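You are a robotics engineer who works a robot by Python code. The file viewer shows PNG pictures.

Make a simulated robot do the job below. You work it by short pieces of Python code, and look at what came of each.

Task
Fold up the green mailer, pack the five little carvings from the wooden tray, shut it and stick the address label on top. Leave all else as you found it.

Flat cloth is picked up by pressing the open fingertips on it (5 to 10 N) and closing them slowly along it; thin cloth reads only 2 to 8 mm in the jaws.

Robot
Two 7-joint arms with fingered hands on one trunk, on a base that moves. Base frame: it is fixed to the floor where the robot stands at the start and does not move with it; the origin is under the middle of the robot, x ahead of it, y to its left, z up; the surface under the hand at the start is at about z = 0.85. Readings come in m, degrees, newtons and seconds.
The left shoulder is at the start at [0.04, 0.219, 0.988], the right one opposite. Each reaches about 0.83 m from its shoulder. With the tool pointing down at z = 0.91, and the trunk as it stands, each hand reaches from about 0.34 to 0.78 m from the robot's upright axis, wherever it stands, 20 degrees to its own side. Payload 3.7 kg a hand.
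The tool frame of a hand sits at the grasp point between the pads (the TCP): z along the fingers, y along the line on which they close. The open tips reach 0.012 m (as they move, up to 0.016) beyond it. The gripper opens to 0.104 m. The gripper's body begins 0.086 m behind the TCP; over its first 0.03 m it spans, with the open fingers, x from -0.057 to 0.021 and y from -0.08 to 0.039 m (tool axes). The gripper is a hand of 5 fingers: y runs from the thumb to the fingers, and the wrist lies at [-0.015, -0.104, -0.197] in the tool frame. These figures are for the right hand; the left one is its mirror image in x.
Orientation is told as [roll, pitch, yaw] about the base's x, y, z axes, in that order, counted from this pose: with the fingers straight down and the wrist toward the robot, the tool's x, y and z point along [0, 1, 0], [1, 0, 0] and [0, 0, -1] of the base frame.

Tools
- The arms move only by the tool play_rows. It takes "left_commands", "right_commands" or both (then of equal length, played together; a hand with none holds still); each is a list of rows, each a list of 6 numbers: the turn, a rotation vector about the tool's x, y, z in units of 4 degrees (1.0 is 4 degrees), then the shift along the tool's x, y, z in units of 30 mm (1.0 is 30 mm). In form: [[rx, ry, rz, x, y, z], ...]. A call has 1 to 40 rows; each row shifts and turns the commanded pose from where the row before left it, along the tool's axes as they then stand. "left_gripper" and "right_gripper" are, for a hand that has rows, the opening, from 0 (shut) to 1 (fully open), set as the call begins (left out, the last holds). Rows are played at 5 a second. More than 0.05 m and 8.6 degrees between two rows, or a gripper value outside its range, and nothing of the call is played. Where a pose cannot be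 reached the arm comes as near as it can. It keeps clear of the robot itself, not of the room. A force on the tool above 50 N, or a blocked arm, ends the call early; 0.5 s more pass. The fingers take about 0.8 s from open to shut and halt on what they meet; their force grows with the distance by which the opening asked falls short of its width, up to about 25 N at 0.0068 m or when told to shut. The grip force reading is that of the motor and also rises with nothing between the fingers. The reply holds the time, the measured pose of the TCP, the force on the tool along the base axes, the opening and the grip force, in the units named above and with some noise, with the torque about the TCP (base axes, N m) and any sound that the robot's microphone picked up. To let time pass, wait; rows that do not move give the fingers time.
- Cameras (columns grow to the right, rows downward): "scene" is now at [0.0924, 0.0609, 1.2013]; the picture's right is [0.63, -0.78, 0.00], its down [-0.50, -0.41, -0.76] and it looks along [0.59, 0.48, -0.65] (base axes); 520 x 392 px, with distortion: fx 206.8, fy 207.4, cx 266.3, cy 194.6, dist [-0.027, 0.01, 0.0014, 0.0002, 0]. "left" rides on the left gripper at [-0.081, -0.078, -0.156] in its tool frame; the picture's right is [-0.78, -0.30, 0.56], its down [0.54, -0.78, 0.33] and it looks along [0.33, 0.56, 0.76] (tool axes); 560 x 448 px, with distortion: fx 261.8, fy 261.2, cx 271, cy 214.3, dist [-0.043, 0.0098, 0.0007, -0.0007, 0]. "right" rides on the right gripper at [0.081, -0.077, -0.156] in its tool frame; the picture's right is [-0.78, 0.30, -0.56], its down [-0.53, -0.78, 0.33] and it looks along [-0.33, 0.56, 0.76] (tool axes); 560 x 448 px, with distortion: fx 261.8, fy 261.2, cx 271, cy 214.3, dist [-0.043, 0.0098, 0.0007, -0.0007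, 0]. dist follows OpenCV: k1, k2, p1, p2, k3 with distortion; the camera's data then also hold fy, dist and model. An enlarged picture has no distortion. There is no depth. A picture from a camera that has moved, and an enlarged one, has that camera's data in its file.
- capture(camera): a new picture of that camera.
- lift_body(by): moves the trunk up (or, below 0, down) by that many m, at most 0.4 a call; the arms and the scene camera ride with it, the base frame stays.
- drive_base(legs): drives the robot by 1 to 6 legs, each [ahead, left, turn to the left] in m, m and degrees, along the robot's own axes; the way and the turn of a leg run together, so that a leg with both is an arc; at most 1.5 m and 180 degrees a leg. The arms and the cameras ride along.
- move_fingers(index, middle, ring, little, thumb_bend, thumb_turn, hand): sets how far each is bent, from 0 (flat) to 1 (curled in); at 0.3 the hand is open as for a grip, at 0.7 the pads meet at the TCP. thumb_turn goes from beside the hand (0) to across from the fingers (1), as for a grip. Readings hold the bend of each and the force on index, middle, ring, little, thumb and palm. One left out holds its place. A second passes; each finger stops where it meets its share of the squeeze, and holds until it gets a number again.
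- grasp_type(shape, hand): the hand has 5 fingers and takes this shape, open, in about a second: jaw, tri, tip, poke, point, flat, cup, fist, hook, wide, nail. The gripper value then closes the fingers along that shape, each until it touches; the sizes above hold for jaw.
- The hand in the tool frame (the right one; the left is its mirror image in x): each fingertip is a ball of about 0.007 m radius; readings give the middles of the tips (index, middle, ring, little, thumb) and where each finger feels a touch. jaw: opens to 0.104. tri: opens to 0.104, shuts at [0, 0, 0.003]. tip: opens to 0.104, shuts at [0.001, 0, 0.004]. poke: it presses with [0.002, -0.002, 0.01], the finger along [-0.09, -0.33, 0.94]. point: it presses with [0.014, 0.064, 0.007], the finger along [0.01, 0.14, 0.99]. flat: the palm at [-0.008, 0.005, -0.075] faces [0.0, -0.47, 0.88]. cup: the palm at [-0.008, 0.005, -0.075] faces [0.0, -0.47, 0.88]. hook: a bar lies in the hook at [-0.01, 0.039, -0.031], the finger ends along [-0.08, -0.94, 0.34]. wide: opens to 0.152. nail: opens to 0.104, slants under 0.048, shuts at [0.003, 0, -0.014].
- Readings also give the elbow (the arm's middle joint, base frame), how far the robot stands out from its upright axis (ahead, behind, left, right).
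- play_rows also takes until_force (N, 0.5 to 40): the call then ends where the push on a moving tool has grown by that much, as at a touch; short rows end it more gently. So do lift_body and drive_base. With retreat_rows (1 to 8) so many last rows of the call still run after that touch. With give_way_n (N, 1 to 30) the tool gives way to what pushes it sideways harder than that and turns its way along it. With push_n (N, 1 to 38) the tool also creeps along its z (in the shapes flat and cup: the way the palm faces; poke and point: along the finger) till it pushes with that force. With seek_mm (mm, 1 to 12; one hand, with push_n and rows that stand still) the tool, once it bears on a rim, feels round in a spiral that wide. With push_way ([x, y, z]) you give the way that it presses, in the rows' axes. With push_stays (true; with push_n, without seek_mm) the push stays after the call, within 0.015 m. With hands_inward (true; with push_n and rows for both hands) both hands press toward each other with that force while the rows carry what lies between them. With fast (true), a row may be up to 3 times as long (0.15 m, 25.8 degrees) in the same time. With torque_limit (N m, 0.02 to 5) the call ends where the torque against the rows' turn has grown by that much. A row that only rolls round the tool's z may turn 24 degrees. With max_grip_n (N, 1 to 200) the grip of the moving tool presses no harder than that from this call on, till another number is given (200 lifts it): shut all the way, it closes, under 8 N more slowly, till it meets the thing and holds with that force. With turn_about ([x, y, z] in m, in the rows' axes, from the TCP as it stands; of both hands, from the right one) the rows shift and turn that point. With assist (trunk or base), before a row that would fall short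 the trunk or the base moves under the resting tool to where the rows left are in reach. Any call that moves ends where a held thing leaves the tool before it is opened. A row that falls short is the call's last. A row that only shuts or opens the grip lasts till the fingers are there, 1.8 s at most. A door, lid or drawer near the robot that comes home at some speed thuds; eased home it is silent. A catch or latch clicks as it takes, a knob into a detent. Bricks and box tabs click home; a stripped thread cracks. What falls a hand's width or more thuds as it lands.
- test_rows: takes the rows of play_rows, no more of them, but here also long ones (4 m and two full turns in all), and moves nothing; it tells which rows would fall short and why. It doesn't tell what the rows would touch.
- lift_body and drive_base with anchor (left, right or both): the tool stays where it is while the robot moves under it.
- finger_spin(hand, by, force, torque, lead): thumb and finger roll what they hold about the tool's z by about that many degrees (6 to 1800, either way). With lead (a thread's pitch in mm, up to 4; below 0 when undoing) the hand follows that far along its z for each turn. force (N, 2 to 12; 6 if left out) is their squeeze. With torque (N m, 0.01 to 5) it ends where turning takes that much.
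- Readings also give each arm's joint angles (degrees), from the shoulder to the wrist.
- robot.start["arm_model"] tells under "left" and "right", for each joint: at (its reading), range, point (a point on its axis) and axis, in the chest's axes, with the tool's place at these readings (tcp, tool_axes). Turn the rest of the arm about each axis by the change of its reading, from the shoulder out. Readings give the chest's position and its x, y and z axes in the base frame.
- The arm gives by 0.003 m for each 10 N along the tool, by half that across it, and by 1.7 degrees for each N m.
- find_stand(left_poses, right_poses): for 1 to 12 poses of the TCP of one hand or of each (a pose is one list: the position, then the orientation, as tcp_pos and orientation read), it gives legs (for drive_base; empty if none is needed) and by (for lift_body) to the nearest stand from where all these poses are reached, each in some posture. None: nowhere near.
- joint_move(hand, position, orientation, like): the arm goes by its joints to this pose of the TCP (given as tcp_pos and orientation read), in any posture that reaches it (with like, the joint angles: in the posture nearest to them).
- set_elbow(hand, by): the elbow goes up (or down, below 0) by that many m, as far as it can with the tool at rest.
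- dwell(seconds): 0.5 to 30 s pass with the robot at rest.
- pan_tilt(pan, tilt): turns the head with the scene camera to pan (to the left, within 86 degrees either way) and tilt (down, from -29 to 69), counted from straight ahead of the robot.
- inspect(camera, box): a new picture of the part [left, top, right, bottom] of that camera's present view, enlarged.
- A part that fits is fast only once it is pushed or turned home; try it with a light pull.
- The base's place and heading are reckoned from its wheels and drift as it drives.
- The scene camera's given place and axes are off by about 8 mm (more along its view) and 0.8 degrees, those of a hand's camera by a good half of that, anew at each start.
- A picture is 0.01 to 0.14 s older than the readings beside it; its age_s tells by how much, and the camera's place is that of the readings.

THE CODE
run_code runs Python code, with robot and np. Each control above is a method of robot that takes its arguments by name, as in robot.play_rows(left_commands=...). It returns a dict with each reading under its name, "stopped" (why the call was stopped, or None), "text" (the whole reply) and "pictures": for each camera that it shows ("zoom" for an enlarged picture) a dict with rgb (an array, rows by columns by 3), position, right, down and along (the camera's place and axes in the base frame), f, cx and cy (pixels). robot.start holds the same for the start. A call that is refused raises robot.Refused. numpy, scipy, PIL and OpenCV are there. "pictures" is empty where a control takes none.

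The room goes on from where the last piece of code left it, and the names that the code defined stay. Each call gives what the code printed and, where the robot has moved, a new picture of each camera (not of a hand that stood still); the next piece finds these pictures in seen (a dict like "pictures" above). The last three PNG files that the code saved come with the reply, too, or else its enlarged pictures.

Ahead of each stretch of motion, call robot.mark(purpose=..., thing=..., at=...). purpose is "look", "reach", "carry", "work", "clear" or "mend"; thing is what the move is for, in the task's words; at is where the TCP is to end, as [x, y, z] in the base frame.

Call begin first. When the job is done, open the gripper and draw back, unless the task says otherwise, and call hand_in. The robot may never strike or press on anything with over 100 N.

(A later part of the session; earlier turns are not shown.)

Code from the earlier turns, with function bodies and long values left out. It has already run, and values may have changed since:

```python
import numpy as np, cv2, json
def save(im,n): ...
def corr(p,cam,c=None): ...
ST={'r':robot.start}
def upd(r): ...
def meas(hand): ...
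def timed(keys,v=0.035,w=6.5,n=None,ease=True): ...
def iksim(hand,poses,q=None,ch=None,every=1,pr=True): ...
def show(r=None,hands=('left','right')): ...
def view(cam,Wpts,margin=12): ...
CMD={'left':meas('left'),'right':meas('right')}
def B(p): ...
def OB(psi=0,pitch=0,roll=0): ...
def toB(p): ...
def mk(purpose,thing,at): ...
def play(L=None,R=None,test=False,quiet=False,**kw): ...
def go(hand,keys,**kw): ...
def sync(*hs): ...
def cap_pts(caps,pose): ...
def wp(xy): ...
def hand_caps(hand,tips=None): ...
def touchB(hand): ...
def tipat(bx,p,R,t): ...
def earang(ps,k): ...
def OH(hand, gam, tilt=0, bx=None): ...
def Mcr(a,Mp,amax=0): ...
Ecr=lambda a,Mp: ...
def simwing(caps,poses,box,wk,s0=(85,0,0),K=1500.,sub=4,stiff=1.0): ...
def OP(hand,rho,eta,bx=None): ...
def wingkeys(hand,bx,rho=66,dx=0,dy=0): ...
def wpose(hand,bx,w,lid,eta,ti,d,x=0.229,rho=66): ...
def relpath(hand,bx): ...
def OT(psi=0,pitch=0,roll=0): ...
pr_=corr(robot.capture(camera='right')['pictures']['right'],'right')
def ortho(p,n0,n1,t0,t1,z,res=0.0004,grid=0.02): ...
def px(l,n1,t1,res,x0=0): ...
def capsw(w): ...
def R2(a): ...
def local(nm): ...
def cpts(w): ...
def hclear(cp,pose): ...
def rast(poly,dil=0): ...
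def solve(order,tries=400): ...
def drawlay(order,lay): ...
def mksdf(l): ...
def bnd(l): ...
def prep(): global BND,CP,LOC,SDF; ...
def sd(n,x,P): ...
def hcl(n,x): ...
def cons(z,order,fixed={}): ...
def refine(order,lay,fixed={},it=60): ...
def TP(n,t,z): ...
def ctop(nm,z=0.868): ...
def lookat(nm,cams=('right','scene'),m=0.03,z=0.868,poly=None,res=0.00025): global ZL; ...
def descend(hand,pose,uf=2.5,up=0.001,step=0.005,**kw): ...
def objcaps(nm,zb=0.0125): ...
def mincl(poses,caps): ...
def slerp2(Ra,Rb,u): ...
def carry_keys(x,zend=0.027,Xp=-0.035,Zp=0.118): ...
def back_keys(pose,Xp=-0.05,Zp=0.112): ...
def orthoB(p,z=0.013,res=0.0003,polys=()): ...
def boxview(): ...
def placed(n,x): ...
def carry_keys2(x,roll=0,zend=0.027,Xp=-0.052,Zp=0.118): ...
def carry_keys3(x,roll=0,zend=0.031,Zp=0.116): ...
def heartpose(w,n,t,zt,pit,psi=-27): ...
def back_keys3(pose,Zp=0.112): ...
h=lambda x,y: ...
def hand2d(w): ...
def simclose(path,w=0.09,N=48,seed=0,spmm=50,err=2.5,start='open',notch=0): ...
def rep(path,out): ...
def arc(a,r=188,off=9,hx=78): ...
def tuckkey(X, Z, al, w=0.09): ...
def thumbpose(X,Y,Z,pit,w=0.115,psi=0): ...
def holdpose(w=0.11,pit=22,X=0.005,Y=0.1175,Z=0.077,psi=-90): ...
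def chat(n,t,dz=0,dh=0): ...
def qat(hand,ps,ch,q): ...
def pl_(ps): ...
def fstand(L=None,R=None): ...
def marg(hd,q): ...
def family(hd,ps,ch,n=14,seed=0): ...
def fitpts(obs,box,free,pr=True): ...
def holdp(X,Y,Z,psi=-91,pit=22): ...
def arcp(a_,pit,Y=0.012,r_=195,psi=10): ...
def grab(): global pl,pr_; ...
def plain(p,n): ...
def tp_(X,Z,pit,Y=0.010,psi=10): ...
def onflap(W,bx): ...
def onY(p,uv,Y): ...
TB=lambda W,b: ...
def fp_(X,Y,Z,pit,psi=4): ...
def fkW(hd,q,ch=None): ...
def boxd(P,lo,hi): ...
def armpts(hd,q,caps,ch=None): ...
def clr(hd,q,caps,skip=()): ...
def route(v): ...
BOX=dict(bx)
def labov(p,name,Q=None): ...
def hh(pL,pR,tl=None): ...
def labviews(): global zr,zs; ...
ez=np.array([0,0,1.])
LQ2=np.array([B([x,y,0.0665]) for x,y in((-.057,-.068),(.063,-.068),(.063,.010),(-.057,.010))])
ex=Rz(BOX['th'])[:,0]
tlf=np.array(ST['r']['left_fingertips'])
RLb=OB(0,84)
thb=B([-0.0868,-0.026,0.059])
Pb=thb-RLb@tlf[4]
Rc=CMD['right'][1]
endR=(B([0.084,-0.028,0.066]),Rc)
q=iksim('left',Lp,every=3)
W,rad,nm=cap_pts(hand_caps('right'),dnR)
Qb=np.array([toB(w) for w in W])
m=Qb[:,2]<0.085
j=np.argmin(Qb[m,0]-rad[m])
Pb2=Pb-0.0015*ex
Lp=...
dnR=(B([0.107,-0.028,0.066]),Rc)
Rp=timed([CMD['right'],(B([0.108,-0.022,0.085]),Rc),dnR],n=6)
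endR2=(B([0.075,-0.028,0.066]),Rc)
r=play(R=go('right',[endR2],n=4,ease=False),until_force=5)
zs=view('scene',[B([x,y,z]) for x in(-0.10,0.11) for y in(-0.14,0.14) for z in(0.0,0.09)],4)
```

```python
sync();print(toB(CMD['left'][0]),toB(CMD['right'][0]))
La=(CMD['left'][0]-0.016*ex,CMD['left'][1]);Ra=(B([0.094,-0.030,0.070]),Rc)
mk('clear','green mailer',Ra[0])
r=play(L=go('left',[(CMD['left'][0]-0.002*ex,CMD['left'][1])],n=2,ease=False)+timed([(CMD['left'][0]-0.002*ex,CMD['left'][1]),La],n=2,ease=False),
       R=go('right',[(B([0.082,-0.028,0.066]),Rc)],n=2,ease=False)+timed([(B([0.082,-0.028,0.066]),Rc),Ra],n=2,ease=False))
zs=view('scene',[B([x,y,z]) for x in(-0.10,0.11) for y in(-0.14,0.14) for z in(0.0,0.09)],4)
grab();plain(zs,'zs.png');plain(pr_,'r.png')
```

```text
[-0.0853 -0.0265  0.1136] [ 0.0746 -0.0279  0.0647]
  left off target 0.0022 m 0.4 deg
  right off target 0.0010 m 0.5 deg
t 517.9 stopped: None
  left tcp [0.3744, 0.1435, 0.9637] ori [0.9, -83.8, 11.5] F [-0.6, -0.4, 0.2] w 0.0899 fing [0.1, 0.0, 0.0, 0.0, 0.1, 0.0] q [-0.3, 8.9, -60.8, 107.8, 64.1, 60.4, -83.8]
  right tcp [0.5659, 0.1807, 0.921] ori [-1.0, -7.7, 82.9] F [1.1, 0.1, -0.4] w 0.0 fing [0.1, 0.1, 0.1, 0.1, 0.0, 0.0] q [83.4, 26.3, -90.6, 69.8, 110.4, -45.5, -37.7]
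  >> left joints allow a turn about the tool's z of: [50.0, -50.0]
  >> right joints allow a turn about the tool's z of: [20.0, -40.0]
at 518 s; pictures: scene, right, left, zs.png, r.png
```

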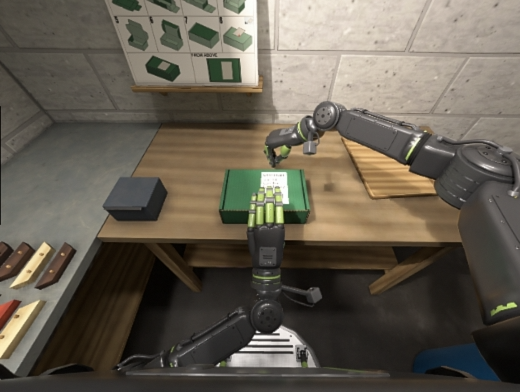

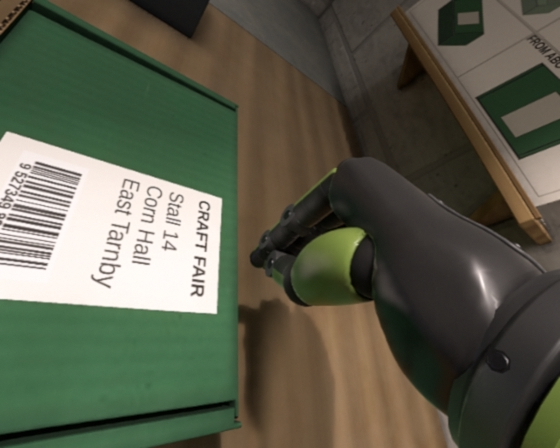

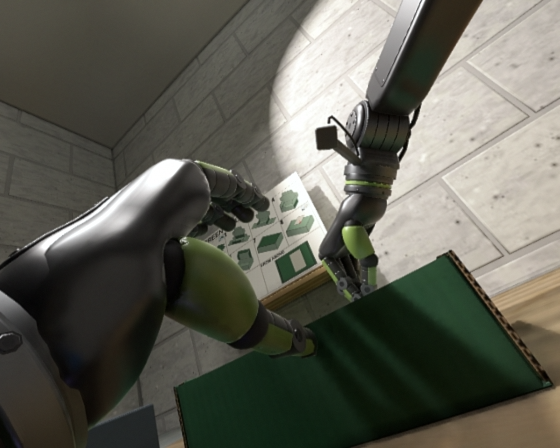

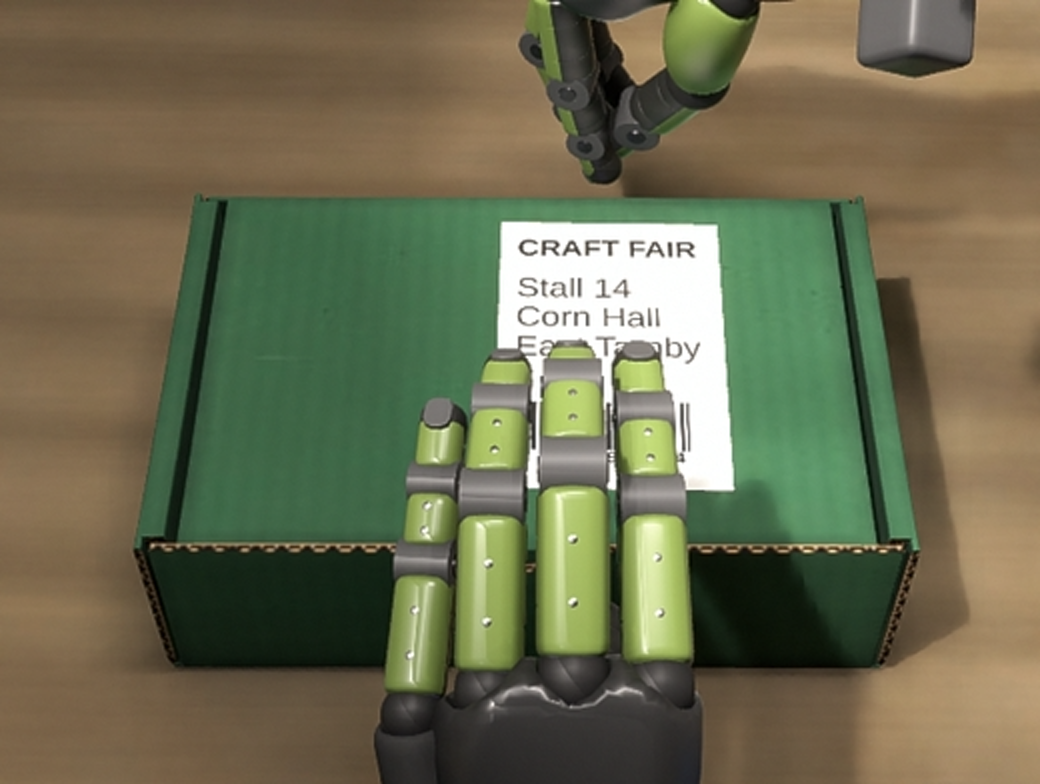

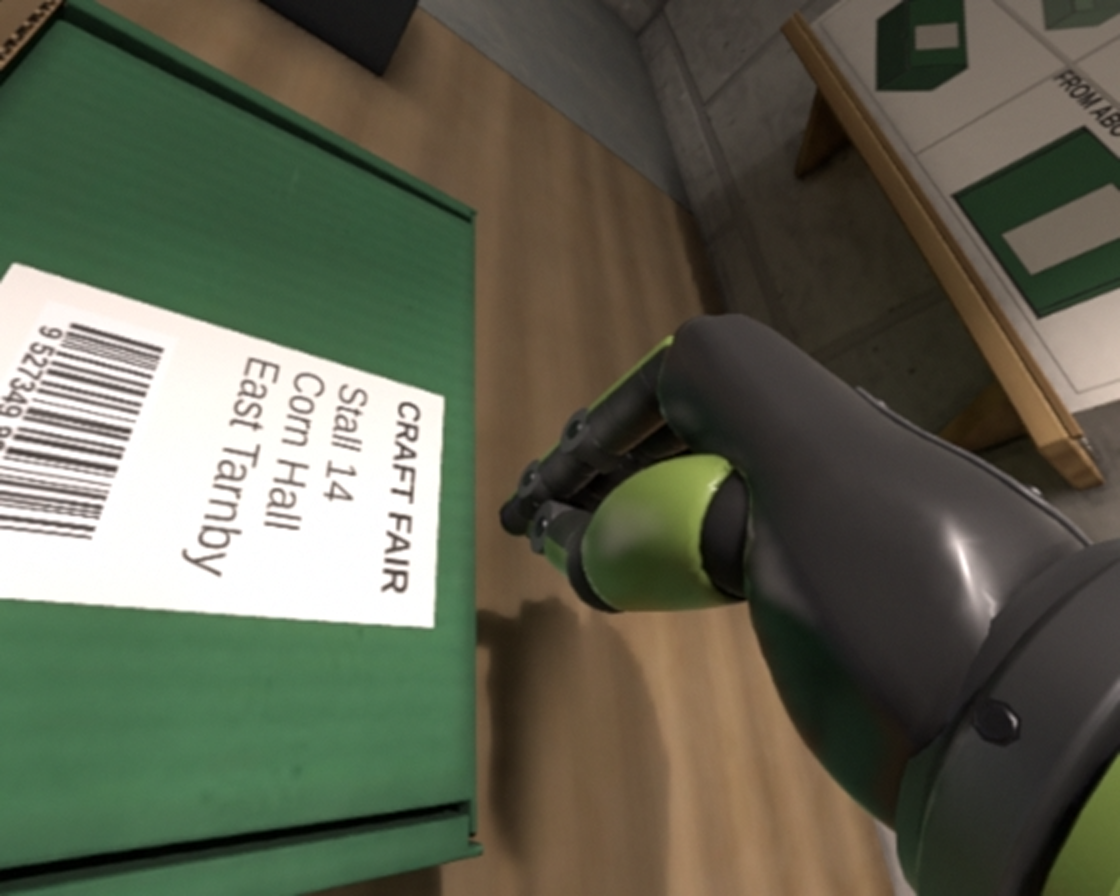

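```python
restL=(B([-0.160,0.07,0.180]),OB(0,90))
Lall=timed([CMD['left'],(B([-0.125,-0.012,0.130]),OB(0,85)),restL],n=9)
r1=(B([0.094,-0.045,0.125]),Rc);restR=(B([0.03,-0.19,0.20]),OB(62,8))
R1=timed([CMD['right'],(B([0.098,-0.032,0.09]),Rc),r1],n=3,ease=False);R2=timed([r1,restR],n=6)
t=play(L=Lall,R=R1+R2,test=True);q=iksim('left',Lall,every=9);print(clr('left',q,hand_caps('left')));iksim('right',R1+R2,every=9)
assert 'every row is in reach' in t['text']
mk('clear','green mailer',restR[0])
r=play(L=Lall[:3],R=R1,quiet=True)
r=play(L=Lall[3:],R=R2,left_gripper=0.7,right_gripper=0.7);print(ST['r']['left_elbow'])
zs=view('scene',[B([x,y,z]) for x in(-0.10,0.11) for y in(-0.14,0.14) for z in(0.0,0.09)],4)
zr=view('right',[B([x,y,z]) for x in(-0.09,0.09) for y in(-0.13,0.13) for z in(0.0,0.075)],4)
sc=corr(robot.capture(camera='scene')['pictures']['scene'],'scene')
plain(zs,'zs.png');plain(zr,'zr.png');plain(sc,'s.png')
```

```text
TEST 9 rows: every row is in reach
left fingertips at the last pose, as now bent (base frame): [[0.299, 0.218, 1.083], [0.296, 0.234, 1.084], [0.288, 0.25, 1.084], [0.268, 0.261, 1.084], [0.298, 0.224, 0.977]]
right fingertips at the last pose, as now bent (base frame): [[0.533, 0.013, 1.05], [0.55, 0.011, 1.05], [0.565, 0.007, 1.053], [0.588, 0.03, 1.069], [0.541, 0.013, 1.054]]
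0 [ -2.   9. -60. 110.  63.  59. -84.] err 0.000 elbow [-0.03  0.33  0.85]
8 [-14.  24. -53. 131.  57.  55. -81.] err 0.000 elbow [-0.11  0.4   0.88]
{'disp': 0.23939411796640434, 'table': 0.12012629624050611, 'counter': 0.07627130544978922, 'boats': 0.11341779710518335, 'box': 0.07632445381186581}
0 [ 82.  26. -84.  70. 105. -50. -36.] err 0.000 elbow [ 0.38 -0.18  1.13]
8 [ 75.  52. -57.  93.  99. -71. -24.] err 0.000 elbow [ 0.33 -0.32  1.12]
  left off target 0.0018 m 0.6 deg
  right off target 0.0021 m 0.6 deg
t 521.3 stopped: None
  left tcp [0.296, 0.2219, 1.0307] ori [165.8, -89.5, -153.1] F [-0.8, 0.6, -0.8] w 0.1064 fing [0.0, 0.0, 0.1, 0.0, 0.1, 0.0] q [-7.0, 27.2, -59.7, 130.2, 61.3, 62.0, -85.0]
  right tcp [0.538, 0.0117, 1.0518] ori [0.3, -7.6, 74.5] F [1.0, 1.0, -1.0] w 0.106 fing [0.0, 0.0, 0.0, 0.1, 0.0, 0.0] q [97.2, 55.3, -87.9, 92.3, 114.6, -57.7, -28.7]
  >> left joints allow a turn about the tool's z of: [40.0, -70.0]
  >> right joints allow a turn about the tool's z of: [210.0, -130.0]
[-0.0825, 0.4228, 0.879]
at 521 s; pictures: scene, right, left, zs.png, zr.png, s.png
```

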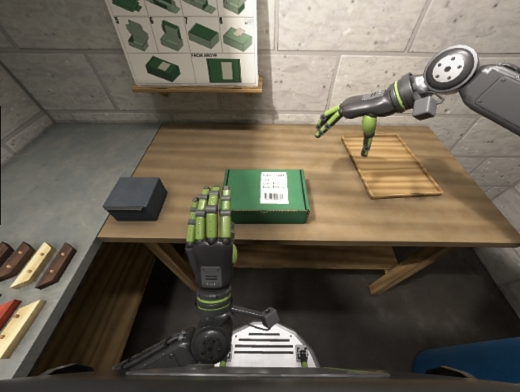

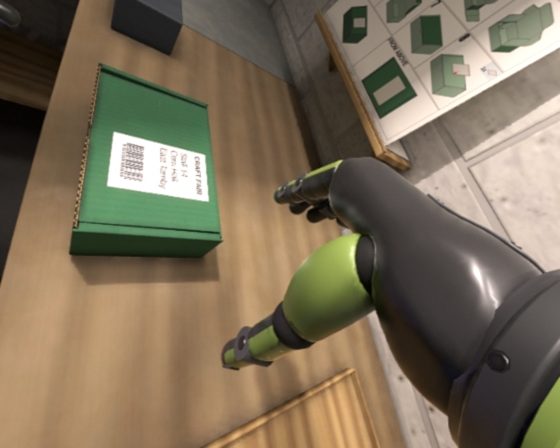

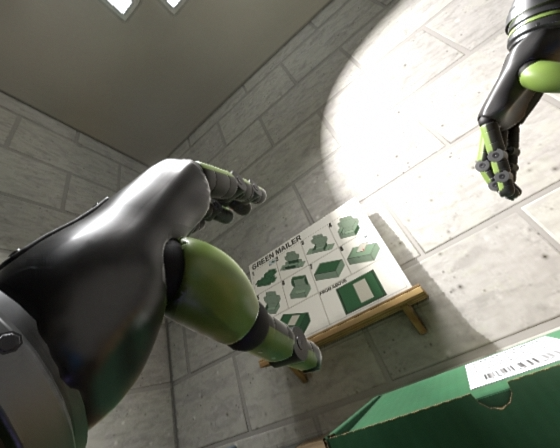

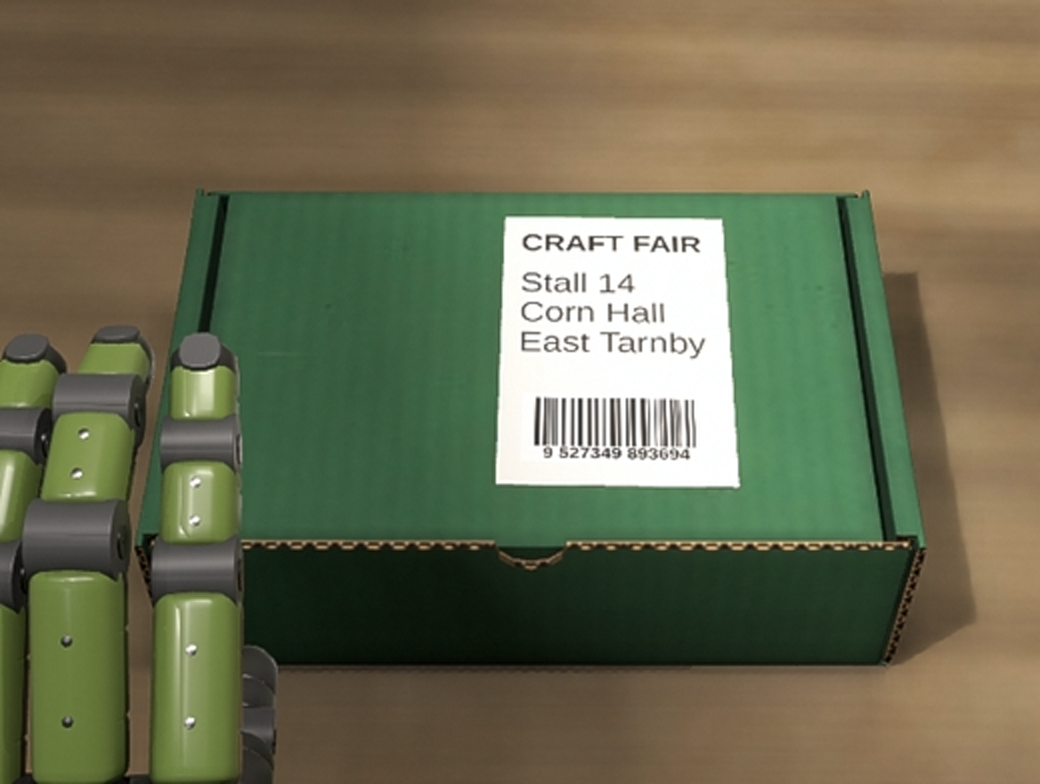

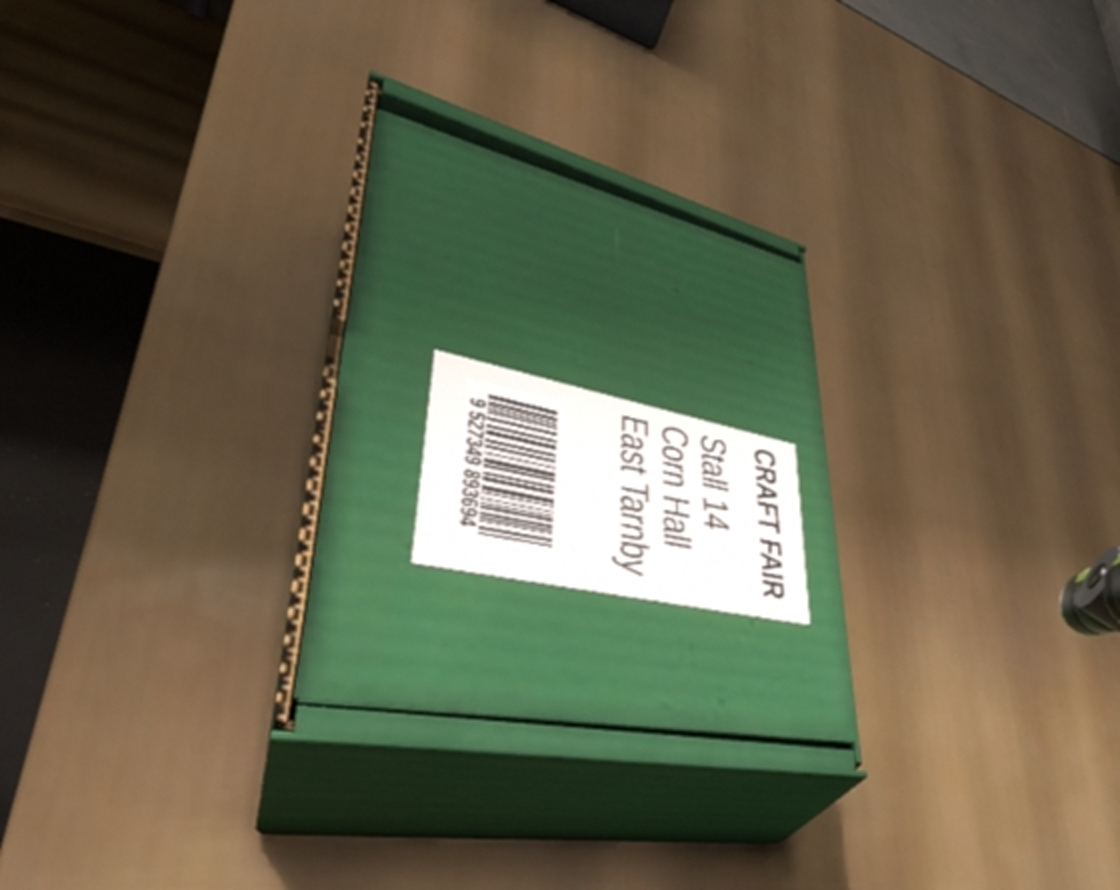

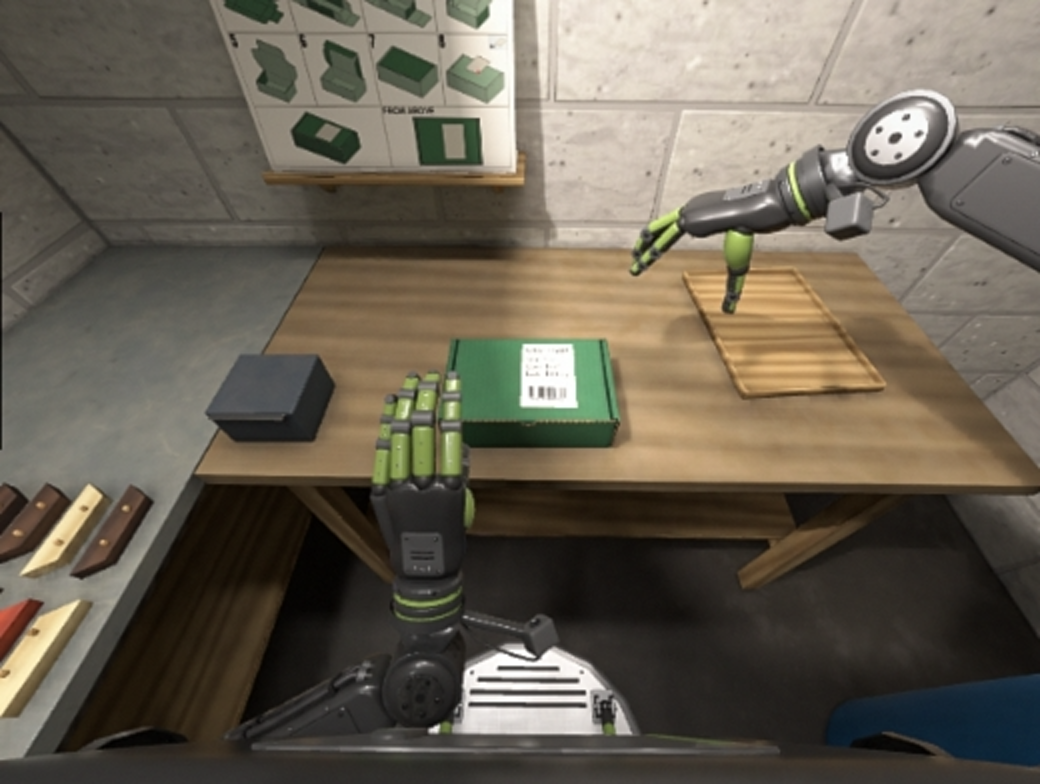

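```python
def corners():
    a=view('right',[B([x,y,z]) for x in(0.05,0.09) for y in(-0.128,-0.09) for z in(0.06,0.072)],2)
    b=view('right',[B([x,y,z]) for x in(-0.088,-0.048) for y in(-0.128,-0.09) for z in(0.06,0.072)],2)
    return a,b
a0,b0=corners()
r=upd(robot.dwell(seconds=8));show(r,[])
a1,b1=corners()
rs=lambda p:cv2.resize(p['rgb'],(560,448))
save(np.vstack([np.hstack([rs(b0),rs(a0)]),np.hstack([rs(b1),rs(a1)])]),'cmp.png')
zs=view('scene',[B([x,y,z]) for x in(-0.10,0.11) for y in(-0.14,0.14) for z in(0.0,0.09)],4);plain(zs,'zs.png')
```

```text
t 529.3 stopped: None
at 529 s; pictures: scene, cmp.png, zs.png
```

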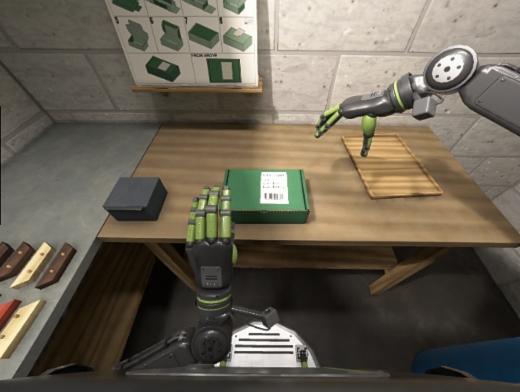

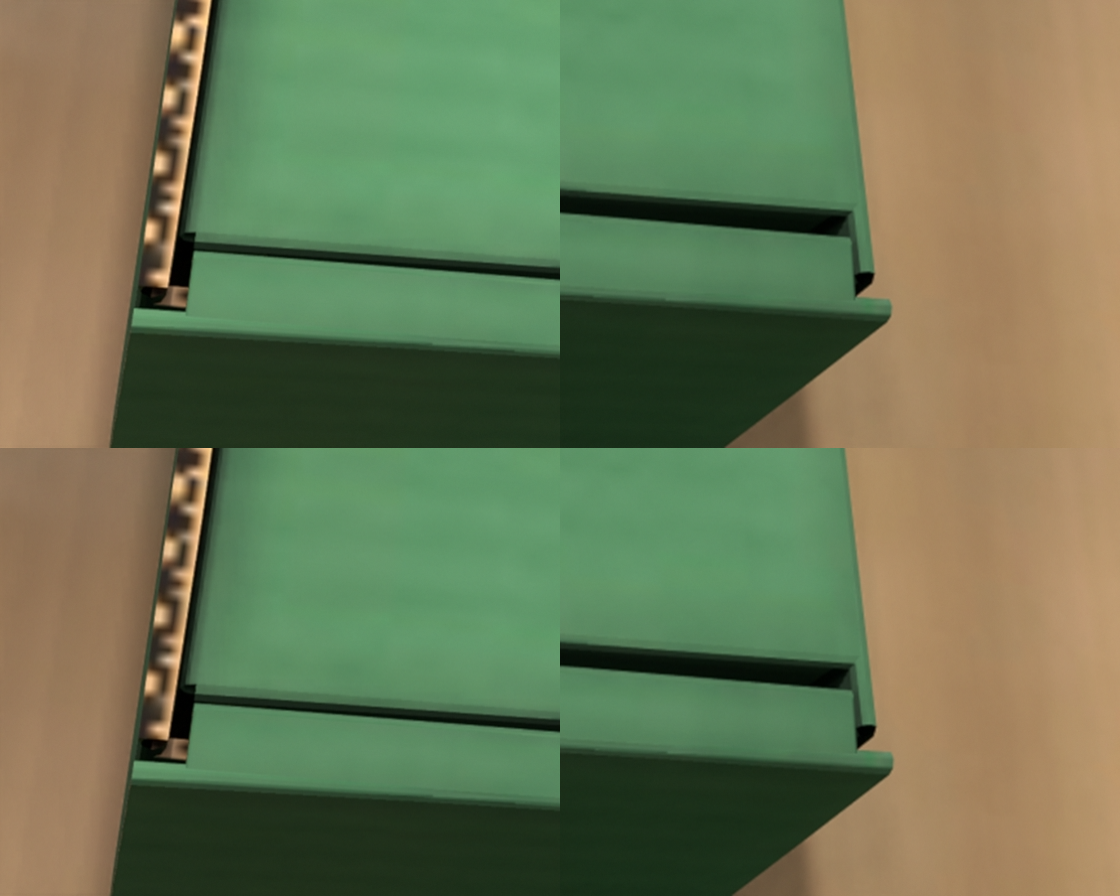

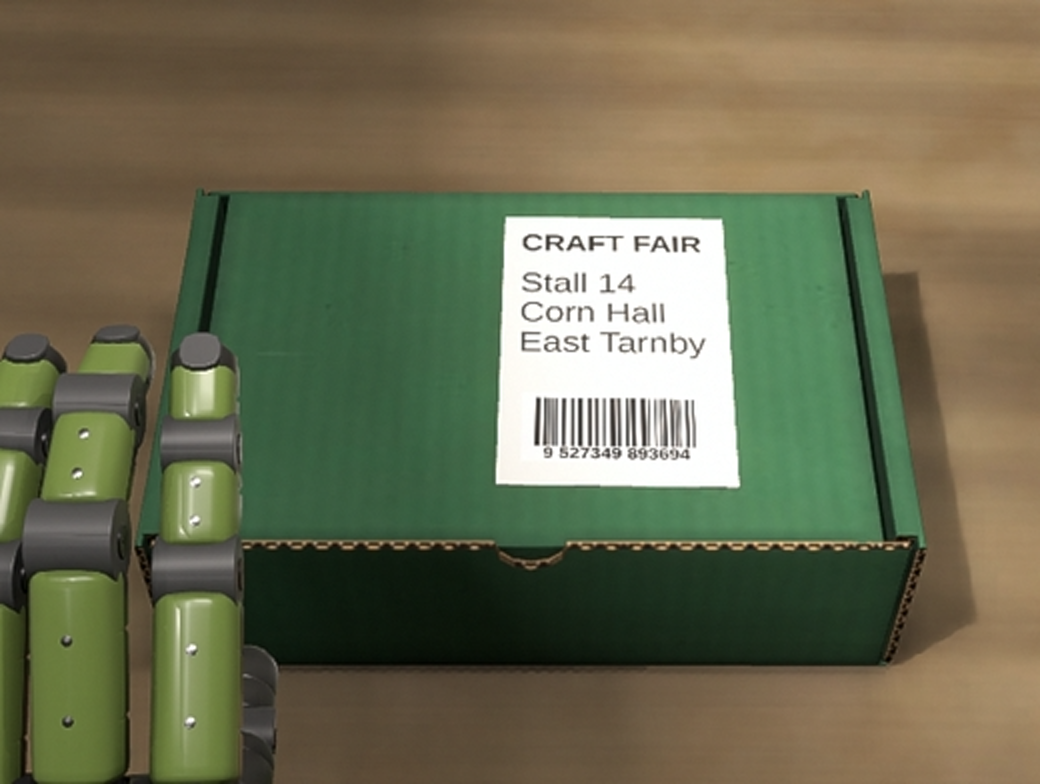

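Request:
hand_in()

```text
Handed in.
```

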